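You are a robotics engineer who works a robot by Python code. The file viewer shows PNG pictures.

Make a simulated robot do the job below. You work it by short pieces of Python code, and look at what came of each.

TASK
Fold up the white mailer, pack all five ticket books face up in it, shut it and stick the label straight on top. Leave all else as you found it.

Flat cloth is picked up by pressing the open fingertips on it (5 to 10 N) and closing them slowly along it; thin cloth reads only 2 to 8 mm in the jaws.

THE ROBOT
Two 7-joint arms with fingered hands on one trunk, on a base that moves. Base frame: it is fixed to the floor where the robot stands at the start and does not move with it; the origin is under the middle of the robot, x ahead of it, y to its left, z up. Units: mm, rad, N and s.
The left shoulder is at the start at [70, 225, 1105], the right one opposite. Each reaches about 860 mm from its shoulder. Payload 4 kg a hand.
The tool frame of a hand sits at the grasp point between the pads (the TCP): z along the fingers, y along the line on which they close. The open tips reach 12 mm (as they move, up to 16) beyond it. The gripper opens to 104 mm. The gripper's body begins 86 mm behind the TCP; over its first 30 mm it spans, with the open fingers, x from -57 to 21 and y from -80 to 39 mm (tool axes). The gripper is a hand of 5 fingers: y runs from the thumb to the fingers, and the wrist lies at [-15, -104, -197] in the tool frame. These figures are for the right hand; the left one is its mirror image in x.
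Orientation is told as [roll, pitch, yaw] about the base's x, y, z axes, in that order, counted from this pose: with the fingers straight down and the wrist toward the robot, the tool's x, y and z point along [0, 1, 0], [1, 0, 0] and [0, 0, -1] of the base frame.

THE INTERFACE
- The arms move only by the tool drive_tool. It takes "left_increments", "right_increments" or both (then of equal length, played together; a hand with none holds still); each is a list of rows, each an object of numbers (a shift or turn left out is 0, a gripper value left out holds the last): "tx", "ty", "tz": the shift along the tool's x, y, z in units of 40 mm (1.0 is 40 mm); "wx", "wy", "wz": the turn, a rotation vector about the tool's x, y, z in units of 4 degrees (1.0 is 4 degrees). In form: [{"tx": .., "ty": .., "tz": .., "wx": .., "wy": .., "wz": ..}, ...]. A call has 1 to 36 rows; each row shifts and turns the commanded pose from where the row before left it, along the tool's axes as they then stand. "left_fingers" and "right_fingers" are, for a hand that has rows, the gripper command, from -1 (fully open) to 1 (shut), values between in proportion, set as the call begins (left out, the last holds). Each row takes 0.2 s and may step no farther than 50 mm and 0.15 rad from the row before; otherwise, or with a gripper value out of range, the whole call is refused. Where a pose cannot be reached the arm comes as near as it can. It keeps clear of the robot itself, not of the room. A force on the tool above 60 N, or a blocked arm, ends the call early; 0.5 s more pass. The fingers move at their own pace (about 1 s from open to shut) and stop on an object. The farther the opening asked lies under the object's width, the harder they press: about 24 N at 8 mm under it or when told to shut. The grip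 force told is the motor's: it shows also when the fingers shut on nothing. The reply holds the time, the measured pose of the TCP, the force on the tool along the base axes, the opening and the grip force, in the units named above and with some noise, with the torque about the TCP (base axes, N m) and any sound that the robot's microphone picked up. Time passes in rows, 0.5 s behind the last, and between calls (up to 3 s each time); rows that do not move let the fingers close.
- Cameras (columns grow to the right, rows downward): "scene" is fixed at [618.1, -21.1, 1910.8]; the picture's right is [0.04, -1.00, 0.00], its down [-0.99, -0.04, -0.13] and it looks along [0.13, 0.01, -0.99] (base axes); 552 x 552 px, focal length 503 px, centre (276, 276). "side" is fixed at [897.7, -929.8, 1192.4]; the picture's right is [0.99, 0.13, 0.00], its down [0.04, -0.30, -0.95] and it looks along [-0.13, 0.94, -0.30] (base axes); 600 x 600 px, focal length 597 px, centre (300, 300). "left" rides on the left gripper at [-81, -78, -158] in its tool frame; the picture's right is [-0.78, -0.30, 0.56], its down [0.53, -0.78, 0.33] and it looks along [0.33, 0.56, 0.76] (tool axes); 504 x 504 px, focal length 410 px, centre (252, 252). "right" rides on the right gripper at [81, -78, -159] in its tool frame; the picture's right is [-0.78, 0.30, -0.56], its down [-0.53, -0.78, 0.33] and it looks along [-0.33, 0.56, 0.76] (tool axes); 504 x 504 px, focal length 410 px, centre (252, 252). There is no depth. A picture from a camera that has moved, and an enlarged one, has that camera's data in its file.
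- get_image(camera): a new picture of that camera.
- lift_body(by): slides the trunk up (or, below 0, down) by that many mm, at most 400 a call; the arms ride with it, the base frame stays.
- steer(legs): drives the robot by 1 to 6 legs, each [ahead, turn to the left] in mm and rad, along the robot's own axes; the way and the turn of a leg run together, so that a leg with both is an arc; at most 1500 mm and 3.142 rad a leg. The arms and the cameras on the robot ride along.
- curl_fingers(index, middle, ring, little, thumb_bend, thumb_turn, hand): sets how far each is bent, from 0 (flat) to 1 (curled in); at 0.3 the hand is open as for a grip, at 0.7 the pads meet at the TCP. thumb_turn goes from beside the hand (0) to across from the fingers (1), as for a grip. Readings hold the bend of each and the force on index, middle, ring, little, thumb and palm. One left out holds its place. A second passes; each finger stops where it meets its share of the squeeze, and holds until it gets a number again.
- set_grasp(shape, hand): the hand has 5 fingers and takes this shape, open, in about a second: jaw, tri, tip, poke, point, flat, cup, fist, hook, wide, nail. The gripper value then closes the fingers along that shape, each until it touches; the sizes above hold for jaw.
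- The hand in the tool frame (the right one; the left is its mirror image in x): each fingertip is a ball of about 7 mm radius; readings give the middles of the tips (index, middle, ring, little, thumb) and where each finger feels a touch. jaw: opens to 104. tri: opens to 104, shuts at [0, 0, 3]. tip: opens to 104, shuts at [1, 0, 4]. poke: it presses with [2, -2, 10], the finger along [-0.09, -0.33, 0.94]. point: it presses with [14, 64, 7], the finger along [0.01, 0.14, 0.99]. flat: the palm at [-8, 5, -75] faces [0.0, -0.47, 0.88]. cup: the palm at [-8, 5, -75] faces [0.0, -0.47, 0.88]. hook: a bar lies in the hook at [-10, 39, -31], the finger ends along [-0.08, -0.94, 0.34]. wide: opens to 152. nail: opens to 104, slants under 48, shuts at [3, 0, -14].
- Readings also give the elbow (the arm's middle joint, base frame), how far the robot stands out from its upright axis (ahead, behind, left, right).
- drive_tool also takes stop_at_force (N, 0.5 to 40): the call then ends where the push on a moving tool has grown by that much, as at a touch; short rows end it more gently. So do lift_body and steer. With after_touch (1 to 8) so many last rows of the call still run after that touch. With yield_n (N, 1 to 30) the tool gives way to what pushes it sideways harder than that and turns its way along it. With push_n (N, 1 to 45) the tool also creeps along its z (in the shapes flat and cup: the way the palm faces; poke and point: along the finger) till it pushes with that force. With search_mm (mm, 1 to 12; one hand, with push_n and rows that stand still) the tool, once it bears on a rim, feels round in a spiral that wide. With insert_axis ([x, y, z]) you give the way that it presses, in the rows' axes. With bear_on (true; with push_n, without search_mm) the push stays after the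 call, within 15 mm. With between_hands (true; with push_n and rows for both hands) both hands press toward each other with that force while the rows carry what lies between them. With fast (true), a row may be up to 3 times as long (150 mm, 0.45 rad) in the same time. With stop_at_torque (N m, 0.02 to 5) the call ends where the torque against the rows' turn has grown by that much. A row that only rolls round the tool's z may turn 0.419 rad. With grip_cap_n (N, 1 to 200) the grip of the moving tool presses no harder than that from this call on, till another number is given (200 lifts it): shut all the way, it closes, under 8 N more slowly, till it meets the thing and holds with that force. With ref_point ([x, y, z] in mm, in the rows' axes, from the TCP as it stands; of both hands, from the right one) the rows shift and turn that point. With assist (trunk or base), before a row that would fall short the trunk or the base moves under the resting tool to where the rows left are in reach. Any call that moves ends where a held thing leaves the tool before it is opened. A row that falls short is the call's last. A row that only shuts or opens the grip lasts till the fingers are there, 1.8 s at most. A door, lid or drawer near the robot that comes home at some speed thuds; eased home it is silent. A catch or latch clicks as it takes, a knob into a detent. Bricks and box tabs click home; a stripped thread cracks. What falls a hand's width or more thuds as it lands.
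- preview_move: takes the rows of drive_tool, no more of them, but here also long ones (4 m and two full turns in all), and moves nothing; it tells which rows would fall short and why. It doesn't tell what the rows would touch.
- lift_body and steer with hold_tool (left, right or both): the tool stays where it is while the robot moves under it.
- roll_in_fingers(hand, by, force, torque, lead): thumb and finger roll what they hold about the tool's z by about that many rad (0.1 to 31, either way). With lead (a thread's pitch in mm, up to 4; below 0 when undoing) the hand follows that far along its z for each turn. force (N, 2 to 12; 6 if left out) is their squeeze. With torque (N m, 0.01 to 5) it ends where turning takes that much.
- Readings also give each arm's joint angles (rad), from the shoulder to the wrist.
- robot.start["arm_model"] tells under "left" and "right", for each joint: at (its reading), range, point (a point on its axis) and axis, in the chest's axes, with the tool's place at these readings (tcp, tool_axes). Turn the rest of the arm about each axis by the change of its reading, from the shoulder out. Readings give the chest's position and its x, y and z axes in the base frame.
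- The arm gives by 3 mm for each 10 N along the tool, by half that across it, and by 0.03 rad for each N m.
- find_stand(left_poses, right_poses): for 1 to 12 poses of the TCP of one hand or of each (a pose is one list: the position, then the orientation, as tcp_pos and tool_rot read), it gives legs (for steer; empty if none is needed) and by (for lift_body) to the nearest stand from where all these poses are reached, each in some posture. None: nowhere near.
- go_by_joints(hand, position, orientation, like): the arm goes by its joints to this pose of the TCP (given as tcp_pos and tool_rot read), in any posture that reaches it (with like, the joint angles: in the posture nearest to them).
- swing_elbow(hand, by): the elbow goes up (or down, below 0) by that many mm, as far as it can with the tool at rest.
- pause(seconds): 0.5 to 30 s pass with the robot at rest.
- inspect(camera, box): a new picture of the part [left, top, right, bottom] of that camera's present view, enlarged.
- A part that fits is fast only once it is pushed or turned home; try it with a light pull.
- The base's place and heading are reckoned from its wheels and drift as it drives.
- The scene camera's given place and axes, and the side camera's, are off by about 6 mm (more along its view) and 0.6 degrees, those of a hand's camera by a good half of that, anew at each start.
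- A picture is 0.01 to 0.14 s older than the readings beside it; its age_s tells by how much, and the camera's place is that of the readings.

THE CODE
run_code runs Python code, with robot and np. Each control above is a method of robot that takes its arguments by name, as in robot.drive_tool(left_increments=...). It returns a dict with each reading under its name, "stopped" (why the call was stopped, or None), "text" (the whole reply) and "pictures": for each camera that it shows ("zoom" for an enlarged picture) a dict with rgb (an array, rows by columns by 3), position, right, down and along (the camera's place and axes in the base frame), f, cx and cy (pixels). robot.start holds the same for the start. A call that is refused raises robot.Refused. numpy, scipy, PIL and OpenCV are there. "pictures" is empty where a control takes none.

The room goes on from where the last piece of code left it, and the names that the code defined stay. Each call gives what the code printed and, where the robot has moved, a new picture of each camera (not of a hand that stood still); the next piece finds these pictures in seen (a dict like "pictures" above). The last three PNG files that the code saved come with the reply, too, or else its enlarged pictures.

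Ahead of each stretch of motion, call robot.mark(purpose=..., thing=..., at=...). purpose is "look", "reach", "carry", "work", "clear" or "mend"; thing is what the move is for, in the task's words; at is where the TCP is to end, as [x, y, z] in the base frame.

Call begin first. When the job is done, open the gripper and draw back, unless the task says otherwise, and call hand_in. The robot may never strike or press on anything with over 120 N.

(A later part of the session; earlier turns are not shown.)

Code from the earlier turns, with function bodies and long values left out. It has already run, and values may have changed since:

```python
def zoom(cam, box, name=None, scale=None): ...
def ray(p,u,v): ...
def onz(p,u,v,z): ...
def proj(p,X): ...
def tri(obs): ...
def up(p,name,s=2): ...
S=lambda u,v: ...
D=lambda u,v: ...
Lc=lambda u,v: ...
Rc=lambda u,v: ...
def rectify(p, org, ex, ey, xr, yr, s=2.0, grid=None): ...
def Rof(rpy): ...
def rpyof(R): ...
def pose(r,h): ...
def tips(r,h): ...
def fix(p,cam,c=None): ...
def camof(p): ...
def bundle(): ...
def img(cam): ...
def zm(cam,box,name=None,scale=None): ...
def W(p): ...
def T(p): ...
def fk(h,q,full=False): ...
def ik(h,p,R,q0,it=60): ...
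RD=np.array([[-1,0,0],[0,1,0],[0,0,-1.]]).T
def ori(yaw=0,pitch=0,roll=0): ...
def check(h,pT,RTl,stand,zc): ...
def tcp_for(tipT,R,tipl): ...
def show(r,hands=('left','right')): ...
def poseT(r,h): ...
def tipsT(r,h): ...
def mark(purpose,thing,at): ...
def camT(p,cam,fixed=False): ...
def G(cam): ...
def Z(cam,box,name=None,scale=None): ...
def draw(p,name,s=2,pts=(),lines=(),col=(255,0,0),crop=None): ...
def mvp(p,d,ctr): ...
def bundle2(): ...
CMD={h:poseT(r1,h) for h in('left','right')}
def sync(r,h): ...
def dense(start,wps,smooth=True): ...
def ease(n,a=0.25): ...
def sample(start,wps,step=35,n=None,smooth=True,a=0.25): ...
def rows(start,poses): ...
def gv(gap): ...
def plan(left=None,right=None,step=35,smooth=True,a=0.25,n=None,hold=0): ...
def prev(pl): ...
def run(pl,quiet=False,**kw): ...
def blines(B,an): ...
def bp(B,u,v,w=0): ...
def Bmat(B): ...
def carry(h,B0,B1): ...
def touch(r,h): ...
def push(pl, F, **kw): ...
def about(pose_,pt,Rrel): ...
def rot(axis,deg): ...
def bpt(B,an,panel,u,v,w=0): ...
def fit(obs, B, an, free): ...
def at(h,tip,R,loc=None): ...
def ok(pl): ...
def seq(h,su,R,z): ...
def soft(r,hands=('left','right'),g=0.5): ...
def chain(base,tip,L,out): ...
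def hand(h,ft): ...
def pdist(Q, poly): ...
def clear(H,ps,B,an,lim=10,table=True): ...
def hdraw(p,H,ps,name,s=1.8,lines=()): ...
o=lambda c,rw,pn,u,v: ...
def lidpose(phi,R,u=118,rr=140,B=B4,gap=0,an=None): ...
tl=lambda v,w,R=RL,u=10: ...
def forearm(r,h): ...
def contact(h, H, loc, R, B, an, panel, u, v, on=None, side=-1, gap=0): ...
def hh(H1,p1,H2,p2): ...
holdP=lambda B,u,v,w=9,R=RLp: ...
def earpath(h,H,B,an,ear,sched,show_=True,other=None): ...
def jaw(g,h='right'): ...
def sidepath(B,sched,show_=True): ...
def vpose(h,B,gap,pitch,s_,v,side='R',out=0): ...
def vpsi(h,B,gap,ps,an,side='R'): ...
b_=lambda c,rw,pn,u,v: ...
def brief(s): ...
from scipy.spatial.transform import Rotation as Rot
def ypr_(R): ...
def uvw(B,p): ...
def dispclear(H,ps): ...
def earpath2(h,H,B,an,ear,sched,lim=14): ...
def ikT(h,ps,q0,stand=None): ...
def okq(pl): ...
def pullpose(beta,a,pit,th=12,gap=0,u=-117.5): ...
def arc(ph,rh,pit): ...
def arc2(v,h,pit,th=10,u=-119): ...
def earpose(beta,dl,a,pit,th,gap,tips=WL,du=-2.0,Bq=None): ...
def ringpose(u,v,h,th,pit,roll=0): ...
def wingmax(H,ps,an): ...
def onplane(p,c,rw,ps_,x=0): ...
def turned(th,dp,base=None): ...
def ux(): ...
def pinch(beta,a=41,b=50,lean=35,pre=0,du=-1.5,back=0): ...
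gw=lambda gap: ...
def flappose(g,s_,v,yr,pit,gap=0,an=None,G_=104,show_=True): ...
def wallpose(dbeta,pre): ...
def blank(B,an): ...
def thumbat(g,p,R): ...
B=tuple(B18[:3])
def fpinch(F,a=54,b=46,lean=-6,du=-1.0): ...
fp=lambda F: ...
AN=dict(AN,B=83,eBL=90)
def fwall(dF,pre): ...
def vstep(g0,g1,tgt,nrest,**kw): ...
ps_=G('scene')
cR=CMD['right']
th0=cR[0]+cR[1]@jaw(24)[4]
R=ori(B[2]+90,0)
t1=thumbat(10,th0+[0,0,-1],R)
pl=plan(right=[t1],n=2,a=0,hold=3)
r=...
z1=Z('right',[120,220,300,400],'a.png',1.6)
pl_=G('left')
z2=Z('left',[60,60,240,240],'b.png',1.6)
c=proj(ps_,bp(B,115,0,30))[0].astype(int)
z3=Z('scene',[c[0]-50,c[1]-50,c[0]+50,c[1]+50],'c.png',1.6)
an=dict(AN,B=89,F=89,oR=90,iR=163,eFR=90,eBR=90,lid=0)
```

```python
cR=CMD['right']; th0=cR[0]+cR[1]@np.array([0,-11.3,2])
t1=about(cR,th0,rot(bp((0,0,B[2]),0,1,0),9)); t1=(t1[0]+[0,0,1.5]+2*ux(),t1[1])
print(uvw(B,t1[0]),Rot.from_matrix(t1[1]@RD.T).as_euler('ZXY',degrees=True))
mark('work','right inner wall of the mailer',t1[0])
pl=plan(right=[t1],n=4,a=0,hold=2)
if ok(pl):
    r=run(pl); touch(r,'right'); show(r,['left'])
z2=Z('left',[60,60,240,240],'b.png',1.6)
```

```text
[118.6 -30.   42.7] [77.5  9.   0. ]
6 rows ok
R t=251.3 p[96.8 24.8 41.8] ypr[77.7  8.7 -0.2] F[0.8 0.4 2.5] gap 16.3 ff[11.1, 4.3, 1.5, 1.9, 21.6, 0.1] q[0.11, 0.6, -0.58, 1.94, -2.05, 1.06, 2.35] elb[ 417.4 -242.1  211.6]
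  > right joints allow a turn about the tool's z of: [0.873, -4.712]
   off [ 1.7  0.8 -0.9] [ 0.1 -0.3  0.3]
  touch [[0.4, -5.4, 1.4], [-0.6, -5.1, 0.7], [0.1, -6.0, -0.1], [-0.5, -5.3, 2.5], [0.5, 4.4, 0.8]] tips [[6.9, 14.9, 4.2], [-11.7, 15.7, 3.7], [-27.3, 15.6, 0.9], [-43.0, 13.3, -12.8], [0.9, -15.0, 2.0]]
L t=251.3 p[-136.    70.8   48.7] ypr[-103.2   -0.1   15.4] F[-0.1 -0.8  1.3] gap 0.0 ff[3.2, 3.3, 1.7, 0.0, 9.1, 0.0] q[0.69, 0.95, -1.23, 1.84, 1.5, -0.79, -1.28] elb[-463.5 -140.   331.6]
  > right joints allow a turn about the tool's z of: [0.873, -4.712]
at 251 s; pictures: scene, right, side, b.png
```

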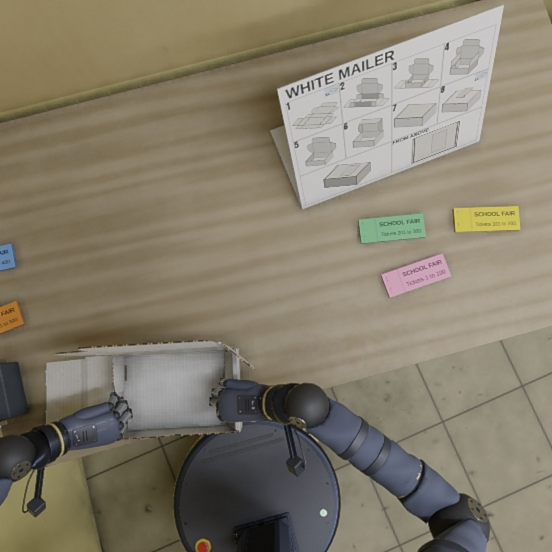

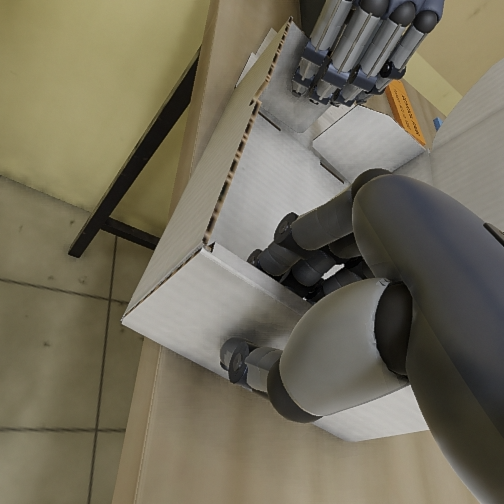

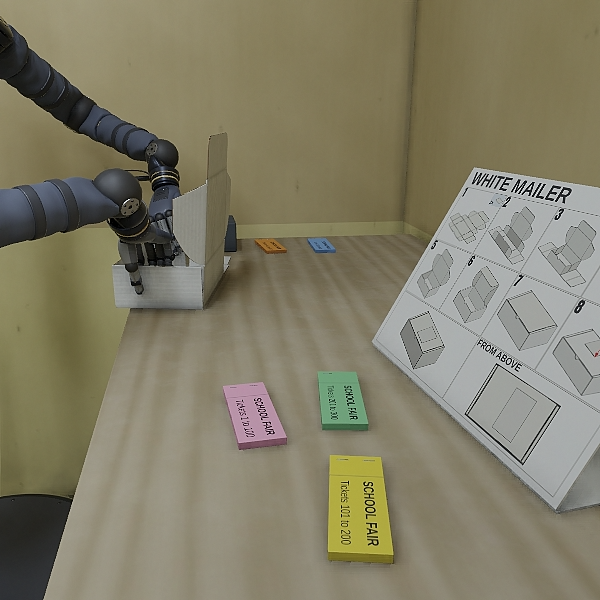

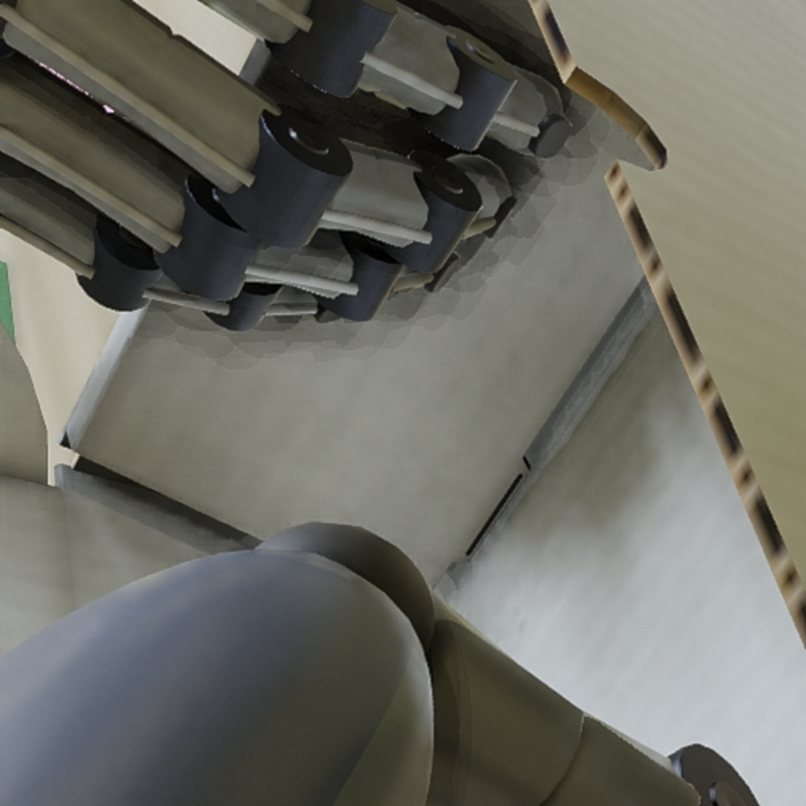

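```python
z2=Z('left',[140,135,220,215],'a.png',1.8)
z4=Z('left',[55,120,135,200],'b.png',1.8)
z1=Z('right',[170,210,250,290],'c.png',1.8)
print(r['text'])
```

```text
time: 251.3
left_tcp_pos: [460.5, 285.6, 898.7]
left_tool_rot: [0.268, 0.001, -1.5]
left_ft_force: [-0.8, -0.1, 1.3]
left_mean force: [-0.24, 0.78, 1.11]
left_moment: [0.03, 0.0, -0.03]
left_finger_gap: 0.0
left_gripper_force: 8.9
left_shape: wide
left_bend: [0.7, 0.71, 0.71, 0.71, 0.7, 1.0]
left_finger forces: [3.2, 3.3, 1.7, 0.0, 9.1, 0.0]
left_fingertips: [[-6.2, 7.2, 2.6], [10.4, 5.3, 3.6], [27.1, 3.0, -0.6], [43.6, 3.4, -11.6], [-0.1, -7.3, 3.6]]
left_touch: [[-7.7, 2.5, 3.2], [10.1, 0.0, 3.0], [25.6, -1.6, -1.4], -, [1.2, -2.2, 3.0]]
left_joint angles: [0.691, 0.946, -1.23, 1.84, 1.504, -0.787, -1.279]
left_elbow: [158.2, 537.0, 1181.6]
right_tcp_pos: [485.6, 49.6, 891.8]
right_tool_rot: [-0.003, -0.152, 1.658]
right_ft_force: [0.6, -0.6, 2.5]
right_mean force: [-0.21, -0.13, 1.58]
right_moment: [-0.19, 0.04, 0.13]
right_finger_gap: 16.3
right_gripper_force: 21.7
right_shape: jaw
right_bend: [0.64, 0.64, 0.64, 0.67, 0.63, 1.0]
right_finger forces: [11.1, 4.3, 1.5, 1.9, 21.6, 0.1]
right_fingertips: [[6.9, 14.9, 4.2], [-11.7, 15.7, 3.7], [-27.3, 15.6, 0.9], [-43.0, 13.3, -12.8], [0.9, -15.0, 2.0]]
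right_touch: [[7.3, 9.5, 5.6], [-12.3, 10.6, 4.4], [-27.2, 9.6, 0.8], [-43.5, 8.0, -10.3], [1.4, -10.6, 2.8]]
right_joint angles: [0.108, 0.595, -0.585, 1.941, -2.051, 1.056, 2.349]
right_elbow: [328.6, -333.3, 1061.6]
right joints allow a turn about the tool's z of: [0.873, -4.712]
trunk travel left (down, up): [-831.0, 109.0]
robot x, y, heading: [100.8, 13.6, 0.298]
stands out: [469.0, 270.0, 557.0, 479.0]
chest position: [100.5, 14.9, 1337.5]
chest axes: [[0.9553, 0.2956, 0.0], [-0.2956, 0.9553, -0.0001], [0.0, 0.0001, 1.0]]
at 251 s; pictures: a.png, b.png, c.png
```

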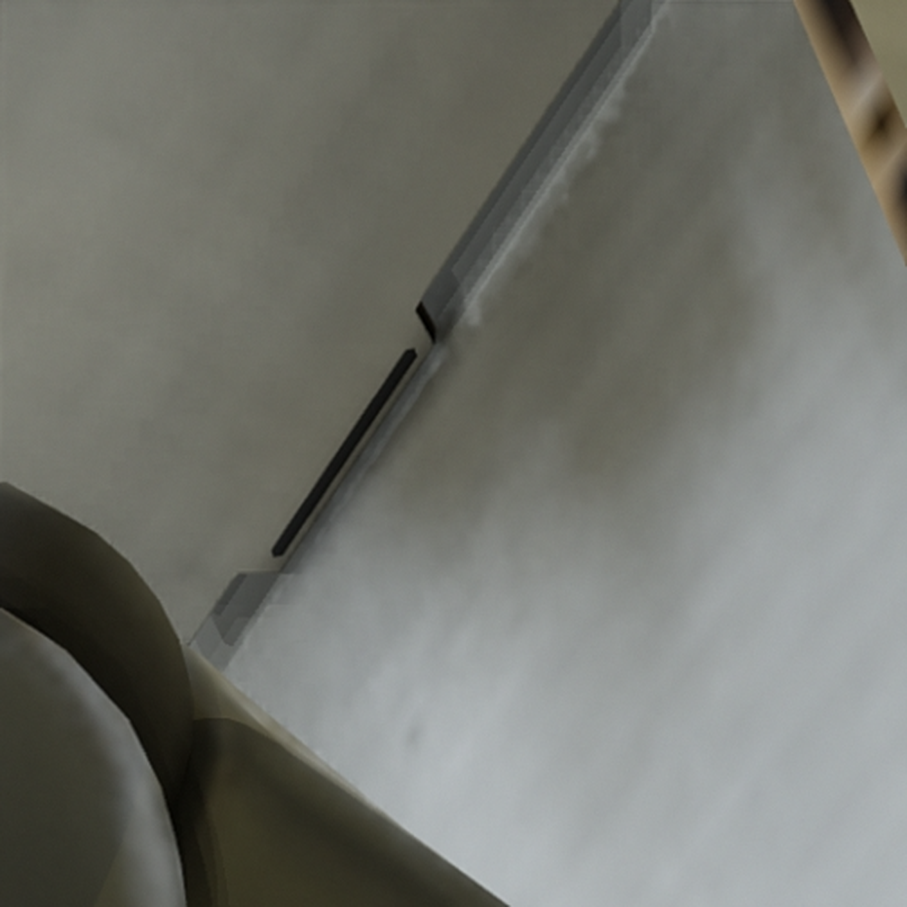

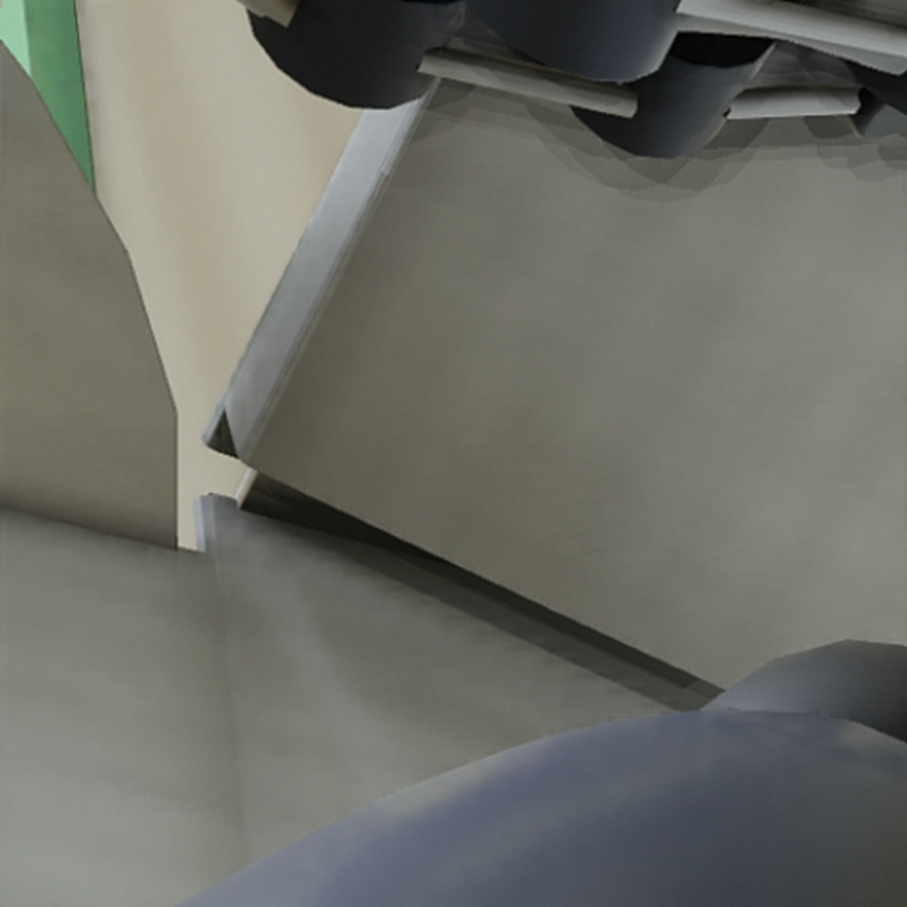

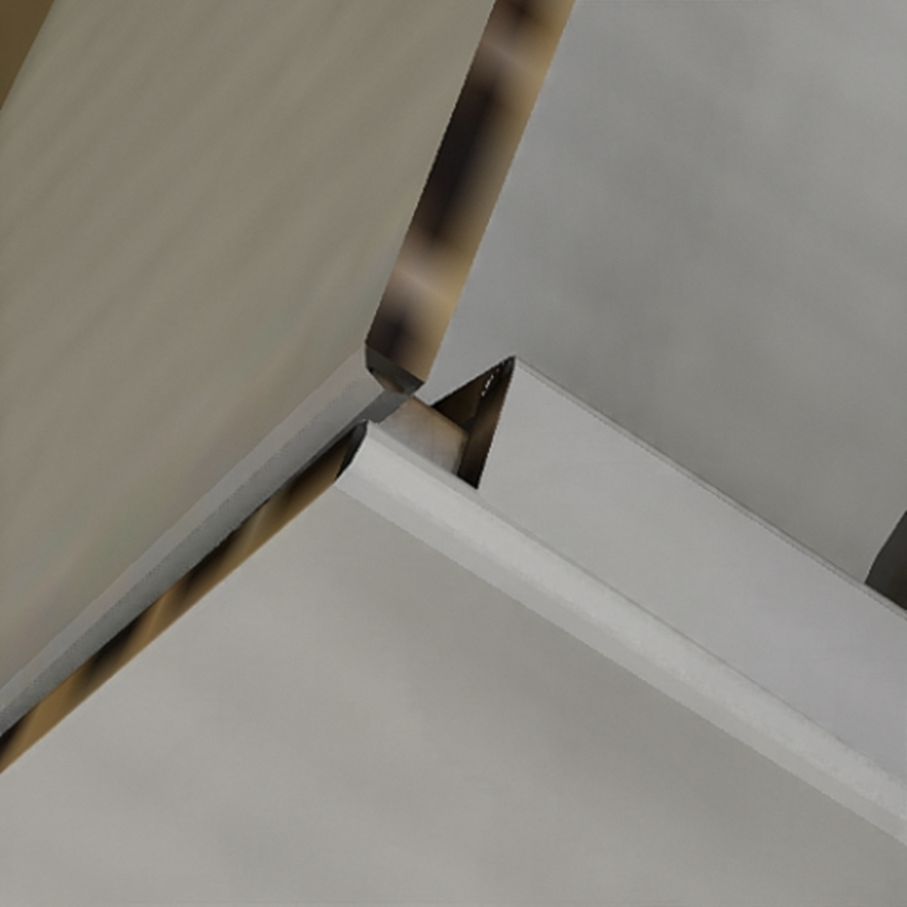

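```python
th=tipsT(r,'right')[4]; print(uvw(B,th),[uvw(B,t) for t in tipsT(r,'right')])
ps_=G('scene'); c=proj(ps_,bp(B,0,0,30))[0].astype(int); z3=Z('scene',[c[0]-80,c[1]-80,c[0]+80,c[1]+80])
B1=(B[0]+6*np.cos(np.radians(B[2])),B[1]+6*np.sin(np.radians(B[2])),B[2])
an=dict(AN,B=86,F=89,oR=90,iR=163,eFR=90,eBR=90,lid=0)
draw(z3,'a.png',1.8,lines=blines(B1,an))
for w_,pit,g in((16,0,32),(14,0,32),(14,5,32),(14,0,8),(12,0,8)):
    ps=thumbat(g,bp(B1,121.7+9.5,-28,w_),ori(B[2]+90,pit))
    print(w_,pit,g,clear(hand('right',jaw(g)),ps,B1,dict(an,iR=163 if g>20 else 180),12))
```

```text
[134.6 -29.7  37.5] [array([104.7, -35.8,  39.9]), array([103.9, -17.2,  40.6]), array([104.4,  -1.6,  43.4]), array([108.7,  14.1,  56.6]), array([134.6, -29.7,  37.5])]
16 0 32 [(0.0, 'oR', 'T3', [136, -28, -10]), (2.0, 'iR', 'M3', [275, -17, -10]), (4.2, 'eFR', 'T3', [167, -91, -14]), (5.5, 'bot', 'I3', [83, -34, 14]), (8.0, 'table', 'T3'), (11.8, 'rR', 'palm', [216, 18, -23])]
14 0 32 [(0.0, 'oR', 'T3', [134, -28, -10]), (1.4, 'iR', 'M3', [277, -17, -9]), (3.5, 'bot', 'I3', [83, -34, 12]), (4.2, 'eFR', 'T3', [167, -89, -14]), (6.0, 'table', 'T3'), (9.9, 'rR', 'palm', [216, 18, -21])]
14 5 32 [(-0.0, 'oR', 'T3', [134, -28, -10]), (2.5, 'iR', 'M3', [273, -17, -10]), (4.2, 'eFR', 'T3', [167, -89, -14]), (6.0, 'table', 'T3'), (6.2, 'bot', 'T3', [131, -28, 13]), (10.5, 'rR', 'palm', [209, 18, -24])]
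14 0 8 [(-1.9, 'iR', 'M3', [270, -17, -6]), (-0.0, 'oR', 'T3', [134, -28, -9]), (1.2, 'eFR', 'M3', [178, -88, 9]), (3.5, 'bot', 'I3', [108, -34, 11]), (3.8, 'eBR', 'R3', [197, 88, 10]), (4.4, 'rR', 'L1', [216, 18, -9]), (6.0, 'table', 'T3')]
12 0 8 [(-1.9, 'iR', 'M3', [272, -17, -6]), (-0.0, 'oR', 'T3', [132, -28, -9]), (1.2, 'eFR', 'M3', [178, -86, 9]), (1.5, 'bot', 'I3', [108, -34, 9]), (3.2, 'rR', 'L1', [216, 18, -7]), (3.7, 'eBR', 'R3', [197, 86, 10]), (4.0, 'table', 'T3')]
at 251 s; pictures: a.png
```

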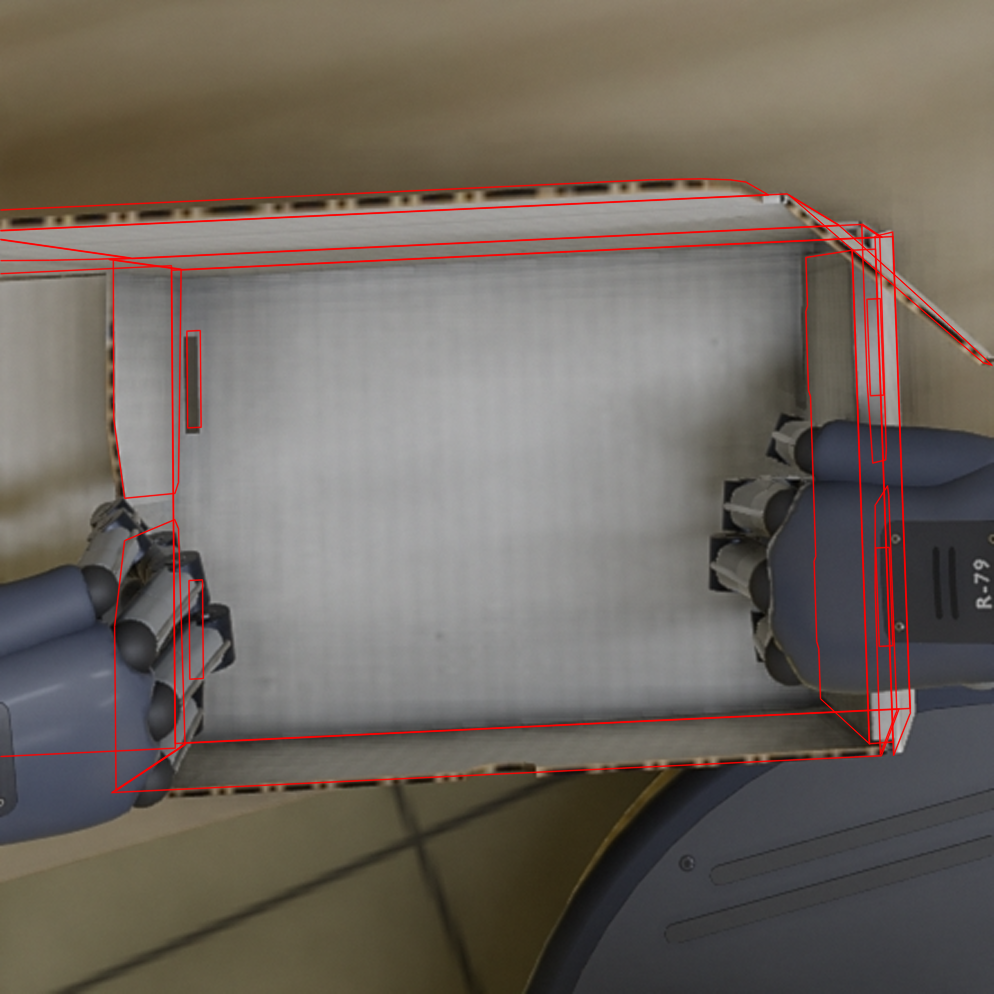

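```python
B=B1; AN.update(an)
sync(r,'right'); cR=CMD['right']; R=ori(B[2]+90,4)
th=bp(B,121.7+9.3,-29,37.5)
p1=thumbat(32,th,cR[1]); p2=thumbat(32,bp(B,121.7+9.5,-28,17),R)
pl={'right':[p1]+sample(p1,[p2],n=3,a=0)}
mark('work','right inner wall of the mailer',p2[0])
if ok(pl):
    r=run(pl,right_fingers=gv(32)); touch(r,'right'); print([uvw(B,t) for t in tipsT(r,'right')])
    p3=thumbat(14,bp(B,121.7+8,-28,17.5),R)
    pl=plan(right=[p3],n=2,a=0,hold=3)
    r=run(pl,right_fingers=1,grip_cap_n=26); touch(r,'right'); show(r,['left']); print([uvw(B,t) for t in tipsT(r,'right')], r['right_moment'])
z2=Z('left',[60,60,240,240],'b.png',1.6)
```

```text
4 rows ok
R t=253.3 p[89.8 26.8 22.2] ypr[77.1  4.4  0.3] F[ 1.1 -0.7  0.6] gap 31.0 ff[1.2, 0.3, 0.0, 0.0, 2.6, 0.0] q[0.14, 0.55, -0.63, 1.89, -2.15, 1.09, 2.4] elb[ 405.9 -231.3  204.7]
  > right joints allow a turn about the tool's z of: [0.698, -4.887]
   off [-0.7 -0.3  0.5] [-0.2  0.5 -0.3]
  touch [[-0.5, -5.6, 2.2], None, None, None, [0.0, 5.9, -0.7]] tips [[6.4, 22.2, 3.1], [-11.2, 23.0, 3.7], [-28.6, 23.0, 1.1], [-42.2, 21.1, -12.5], [0.0, -18.3, 2.3]]
[array([ 84.4, -34.7,  20.9]), array([ 83.6, -17.1,  20.2]), array([83.9,  0.3, 22.7]), array([86.9, 13.9, 36. ]), array([124.9, -28.6,  18.5])]
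R t=255.0 p[97.9 24.7 21.1] ypr[77.2  4.5  0.3] F[ 1.6  0.  -0.4] gap 24.5 ff[9.8, 4.2, 1.3, 0.0, 17.5, 0.0] q[0.13, 0.56, -0.62, 1.9, -2.13, 1.09, 2.38] elb[ 410.8 -236.7  205.1]
  > right joints allow a turn about the tool's z of: [0.698, -4.887]
   off [ 0.1 -0.8 -0.4] [-0.2  0.6 -0.2]
  touch [[0.4, -3.2, 0.7], [0.0, -5.3, 0.3], [-0.5, -5.8, 0.9], None, [-0.7, 4.2, -0.1]] tips [[6.2, 18.4, 3.0], [-11.3, 20.7, 3.4], [-26.7, 20.6, -0.6], [-41.9, 19.5, -12.0], [0.5, -13.6, 2.1]]
L t=255.0 p[-135.2   71.    49.1] ypr[-103.2   -0.1   15.5] F[-0.8  0.1  1.8] gap 0.0 ff[3.9, 3.0, 1.5, 0.1, 9.2, 0.0] q[0.69, 0.95, -1.23, 1.84, 1.5, -0.79, -1.28] elb[-467.7 -142.1  329.5]
  > right joints allow a turn about the tool's z of: [0.698, -4.887]
[array([ 96.6, -34.9,  19.6]), array([ 94.3, -17.4,  19.3]), array([94.8, -2. , 23.2]), array([96.8, 13.3, 34.4]), array([128.6, -29.3,  17.9])] [0.02, 0.02, 0.01]
at 255 s; pictures: scene, right, side, b.png
```

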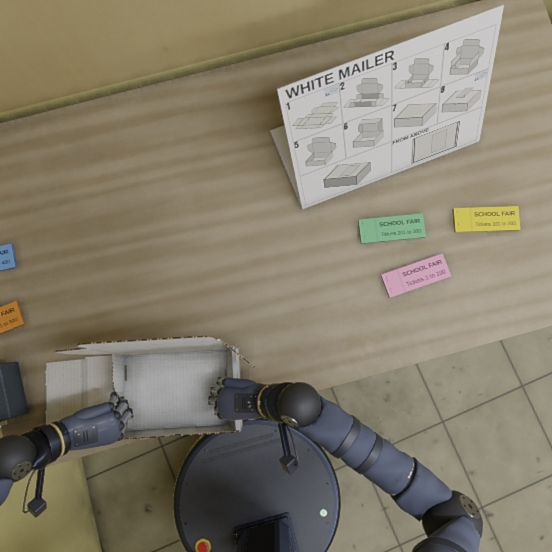

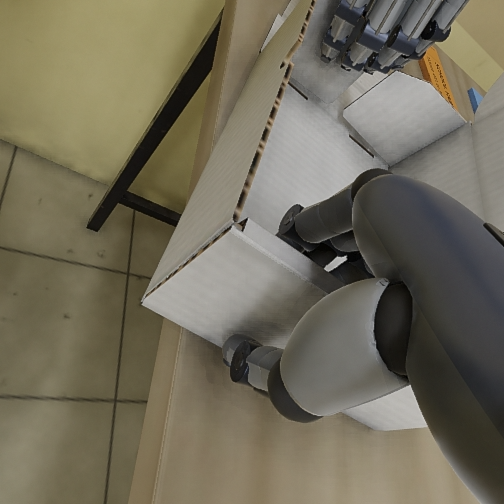

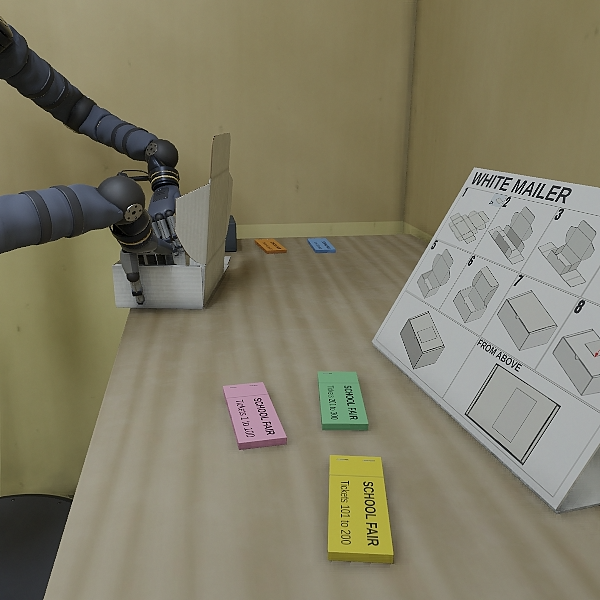

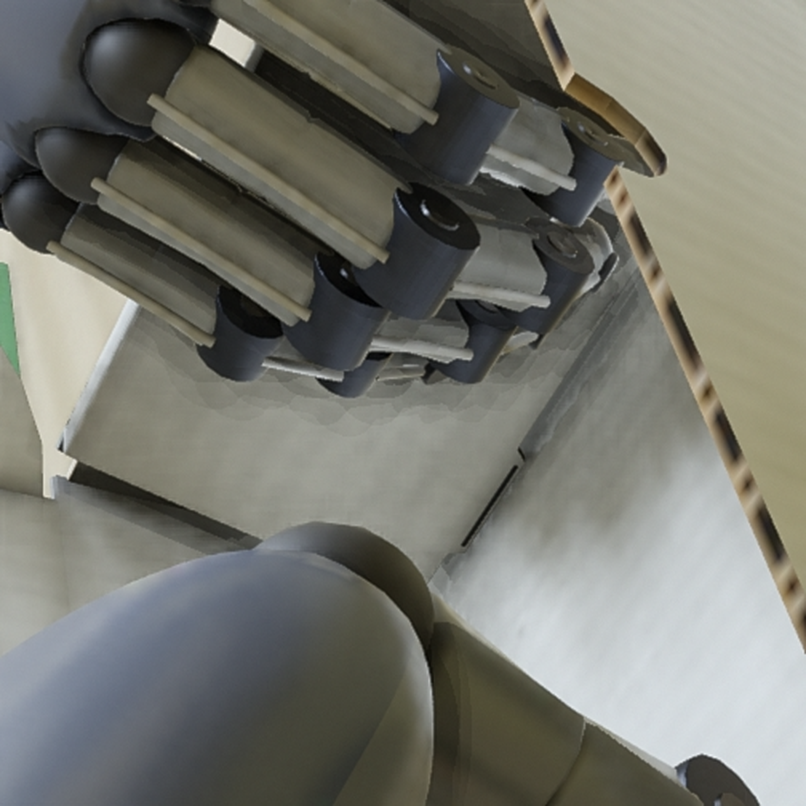

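```python
g=robot.get_image(camera='left'); print(g.keys()); print(g['text'][:1500])
z2=Z('left',[135,130,215,210],'a.png',1.8)
z4=Z('left',[55,120,135,200],'b.png',1.8)
z1=Z('right',[200,180,280,260],'c.png',1.8)
```

```text
dict_keys(['stopped', 'text', 'taken', 'pictures'])
taken
at 255 s; pictures: a.png, b.png, c.png
```

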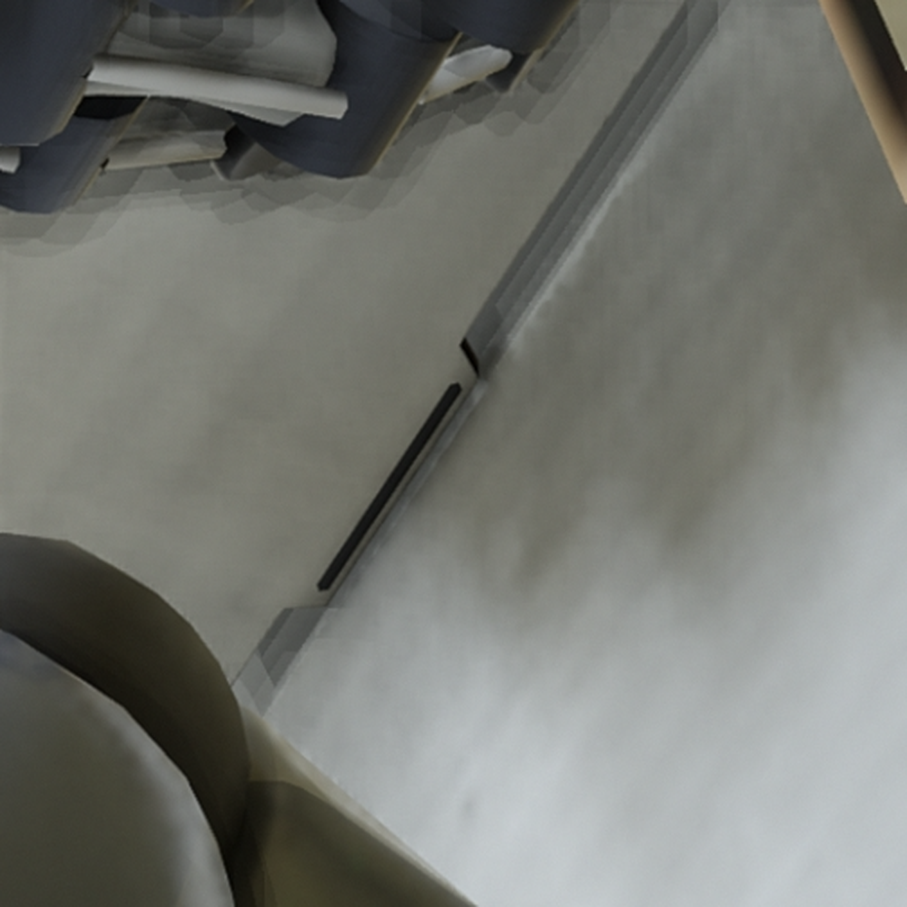

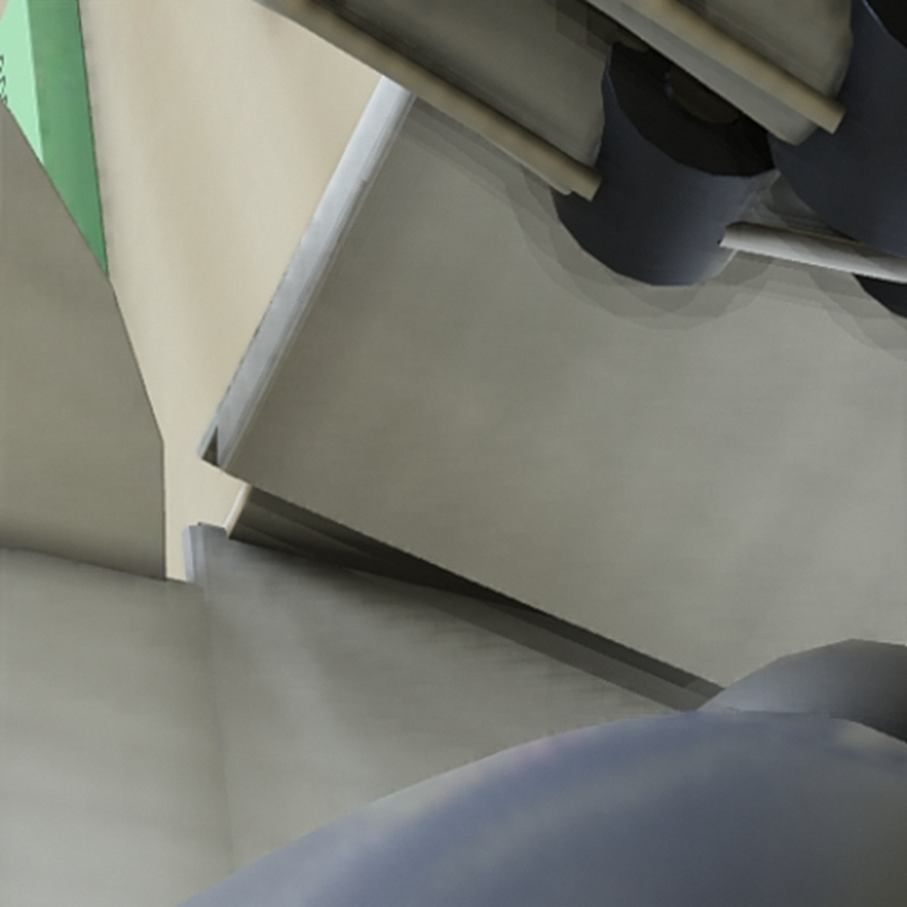

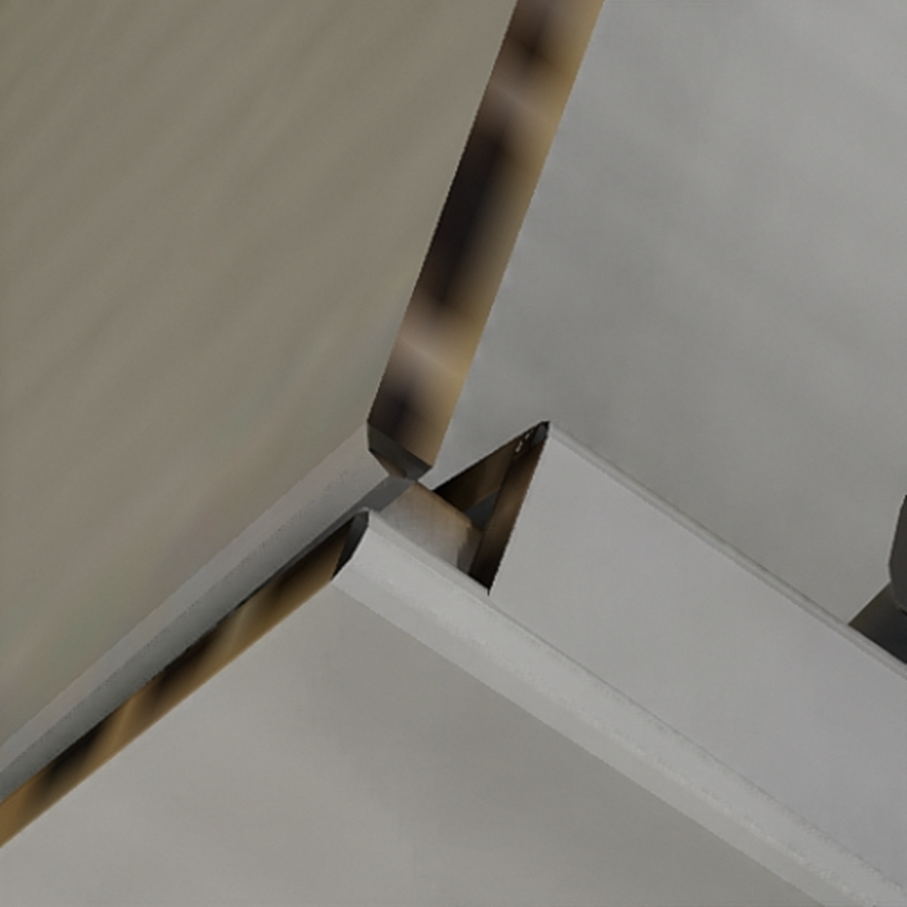

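```python
def onv(p,c,rw,B,v,ax=1):
    o,d=ray(p,c,rw); o=uvw(B,o); d=Rot.from_euler('z',-B[2],degrees=True).apply(d); return o+d*(v-o[ax])/d[ax]
print(uvw(B,z1['position']),uvw(B,z2['position']))
for v in(-75,-76.5):
    a=onv(z1,490/1.8,595/1.8,B,v);b=onv(z1,548/1.8,422/1.8,B,v);c=onv(z1,437/1.8,490/1.8,B,v); print(a,b,c,b-a,np.degrees(np.arctan2((b-a)[2],-(b-a)[0])),'inner',np.degrees(np.arctan2(-(c-b)[0],-(c-b)[2])))
a=onv(z1,333/1.8,575/1.8,B,-79);b=onv(z1,0,846/1.8,B,-79);print('outer',a,b,np.degrees(np.arctan2((a-b)[0],(a-b)[2])))
print('tab foot',onv(z2,480/1.8,378/1.8,B,3,2),onv(z2,325/1.8,603/1.8,B,3,2))
ps_=G('scene'); c=proj(ps_,bp(B,110,30,30))[0].astype(int); z3=Z('scene',[c[0]-45,c[1]-45,c[0]+45,c[1]+45])
draw(z3,'a.png',1.8,lines=[l for l in blines(B,dict(AN,B=84))][:1])
z5=Z('right',[120,170,300,350]); draw(z5,'b.png',1.8,lines=blines(B,dict(AN,B=84)))
pd=G('side'); z6=Z('side',[105,220,225,340],'c.png',1.6)
```

```text
[ 203.  -111.5  172.9] [-208.8 -157.5  183. ]
[123.4 -75.   84.4] [116.6 -75.   84.1] [115.4 -75.   77.9] [-6.8  0.  -0.3] -2.2633182743047455 inner 11.110179506741881
[126.6 -76.5  88. ] [120.1 -76.5  87.8] [119.  -76.5  81.8] [-6.5  0.  -0.3] -2.2633182743046727 inner 11.110179506741792
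outer [125.  -79.   83.4] [125.2 -79.   65.2] -0.3708751500013506
tab foot [94.4 31.6  3. ] [94.5 58.2  3. ]
at 255 s; pictures: a.png, b.png, c.png
```

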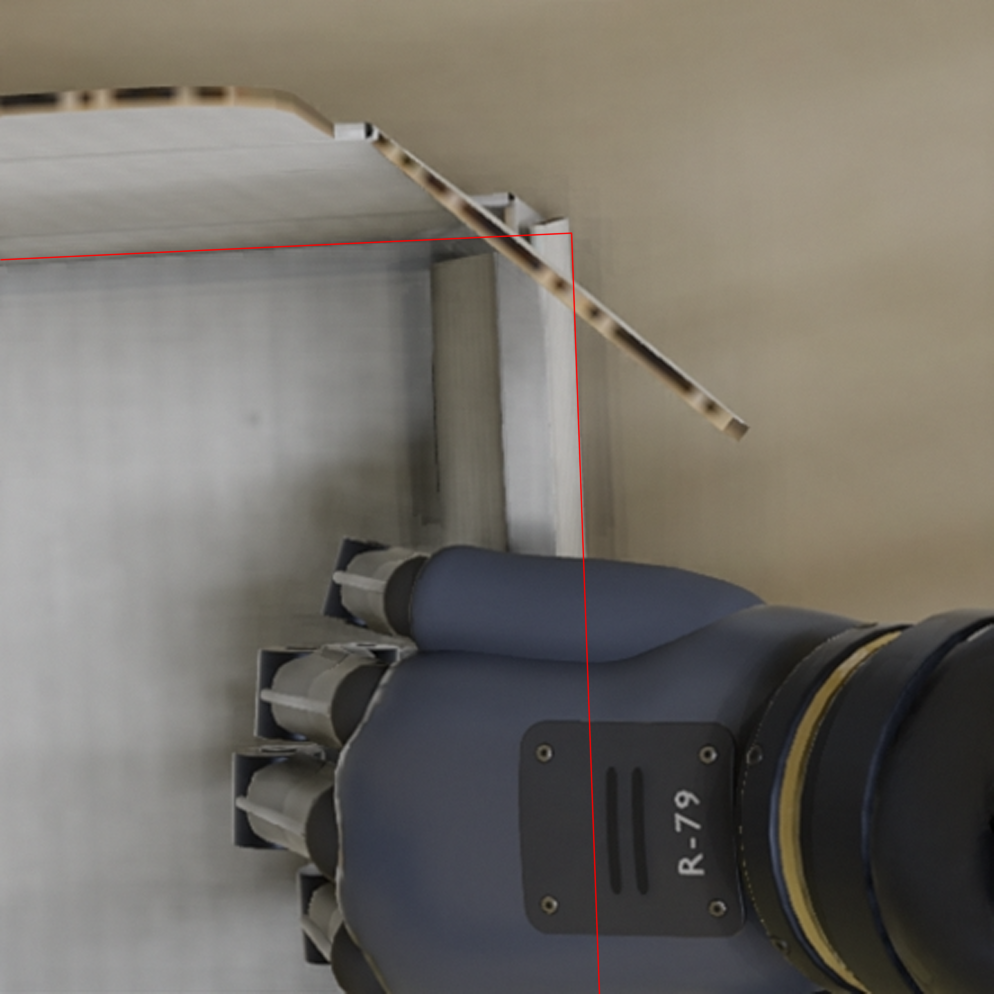

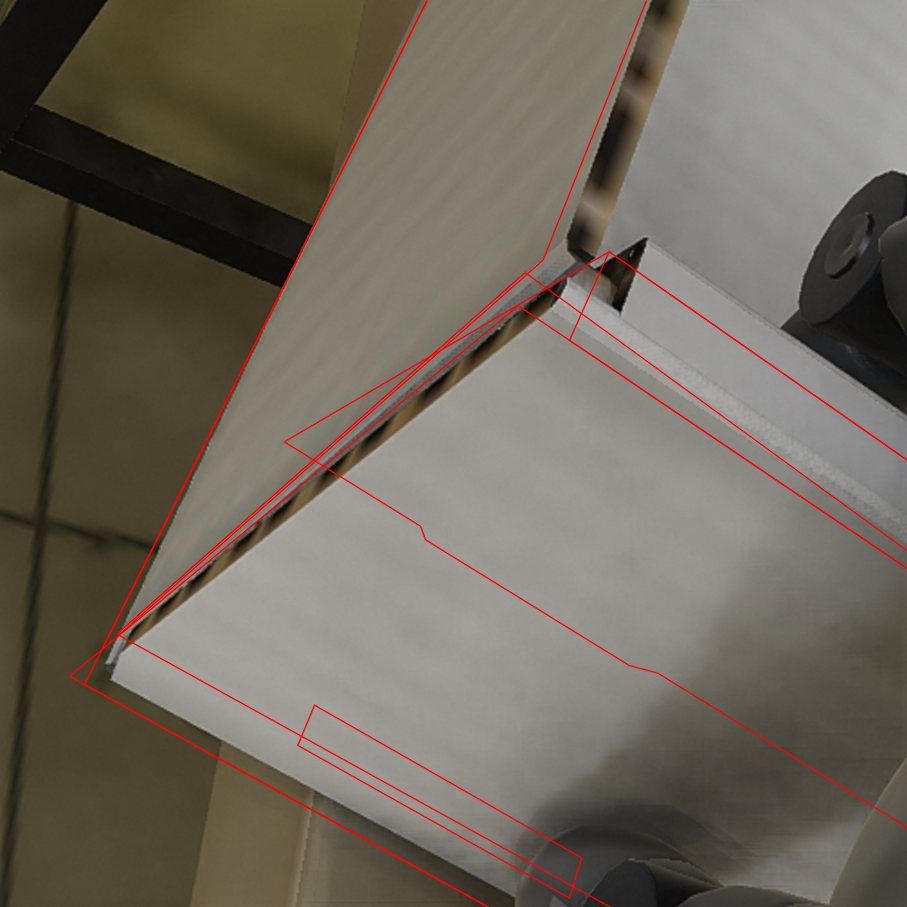

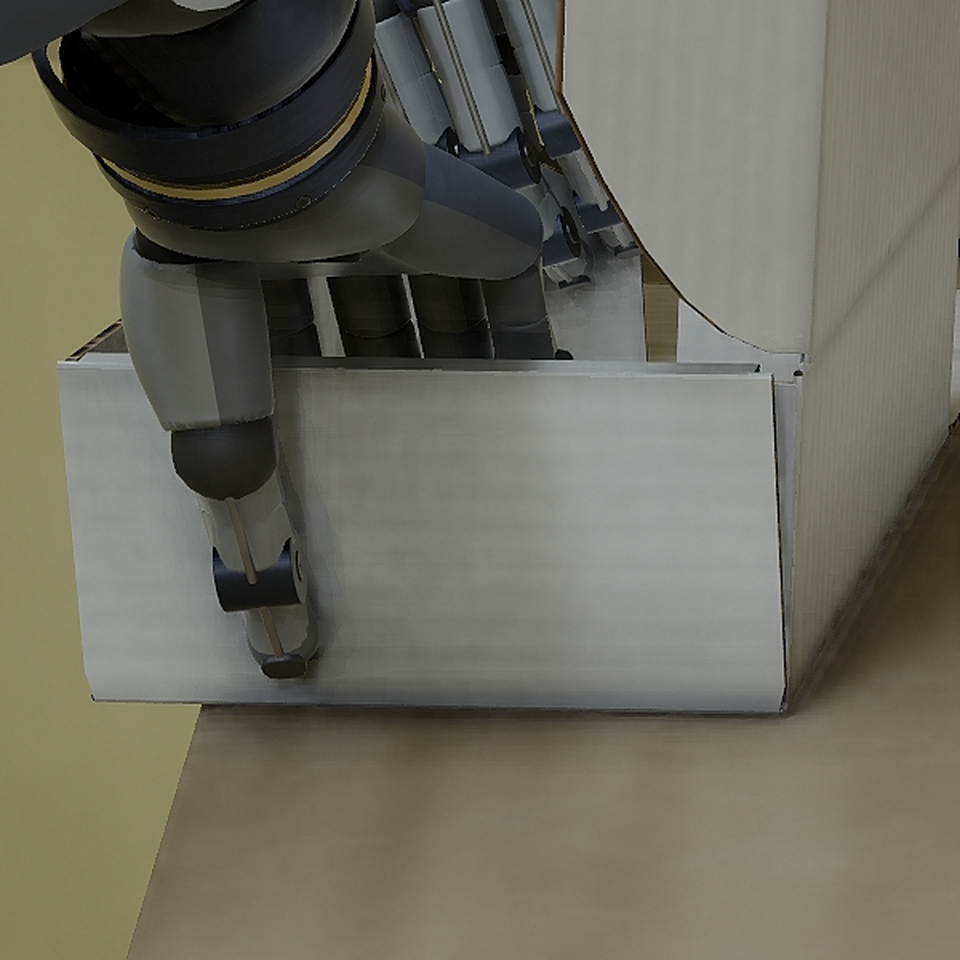

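```python
z6=Z('side',[180,250,220,290],'a.png',1.6)
z7=Z('side',[105,250,145,290],'b.png',1.6)
print(uvw(B,z6['position']),z6['f'])
for q in [(121.7,75,77.8),(114.4,75,77.8),(114.4,75,80.8),(121.7,79,77.8),(117.5,77.5,78.5)]: print(q,proj(z6,bp(B,*q))*1.6)
z8=Z('right',[225,205,255,235],'c.png',1.8)
```

```text
[1125.8  296.2  342. ] 8955.4
(121.7, 75, 77.8) [[436.9 432.4]]
(114.4, 75, 77.8) [[457.5 407.5]]
(114.4, 75, 80.8) [[455.8 367.8]]
(121.7, 79, 77.8) [[491.3 433.5]]
(117.5, 77.5, 78.5) [[482.3 409.4]]
at 255 s; pictures: a.png, b.png, c.png
```

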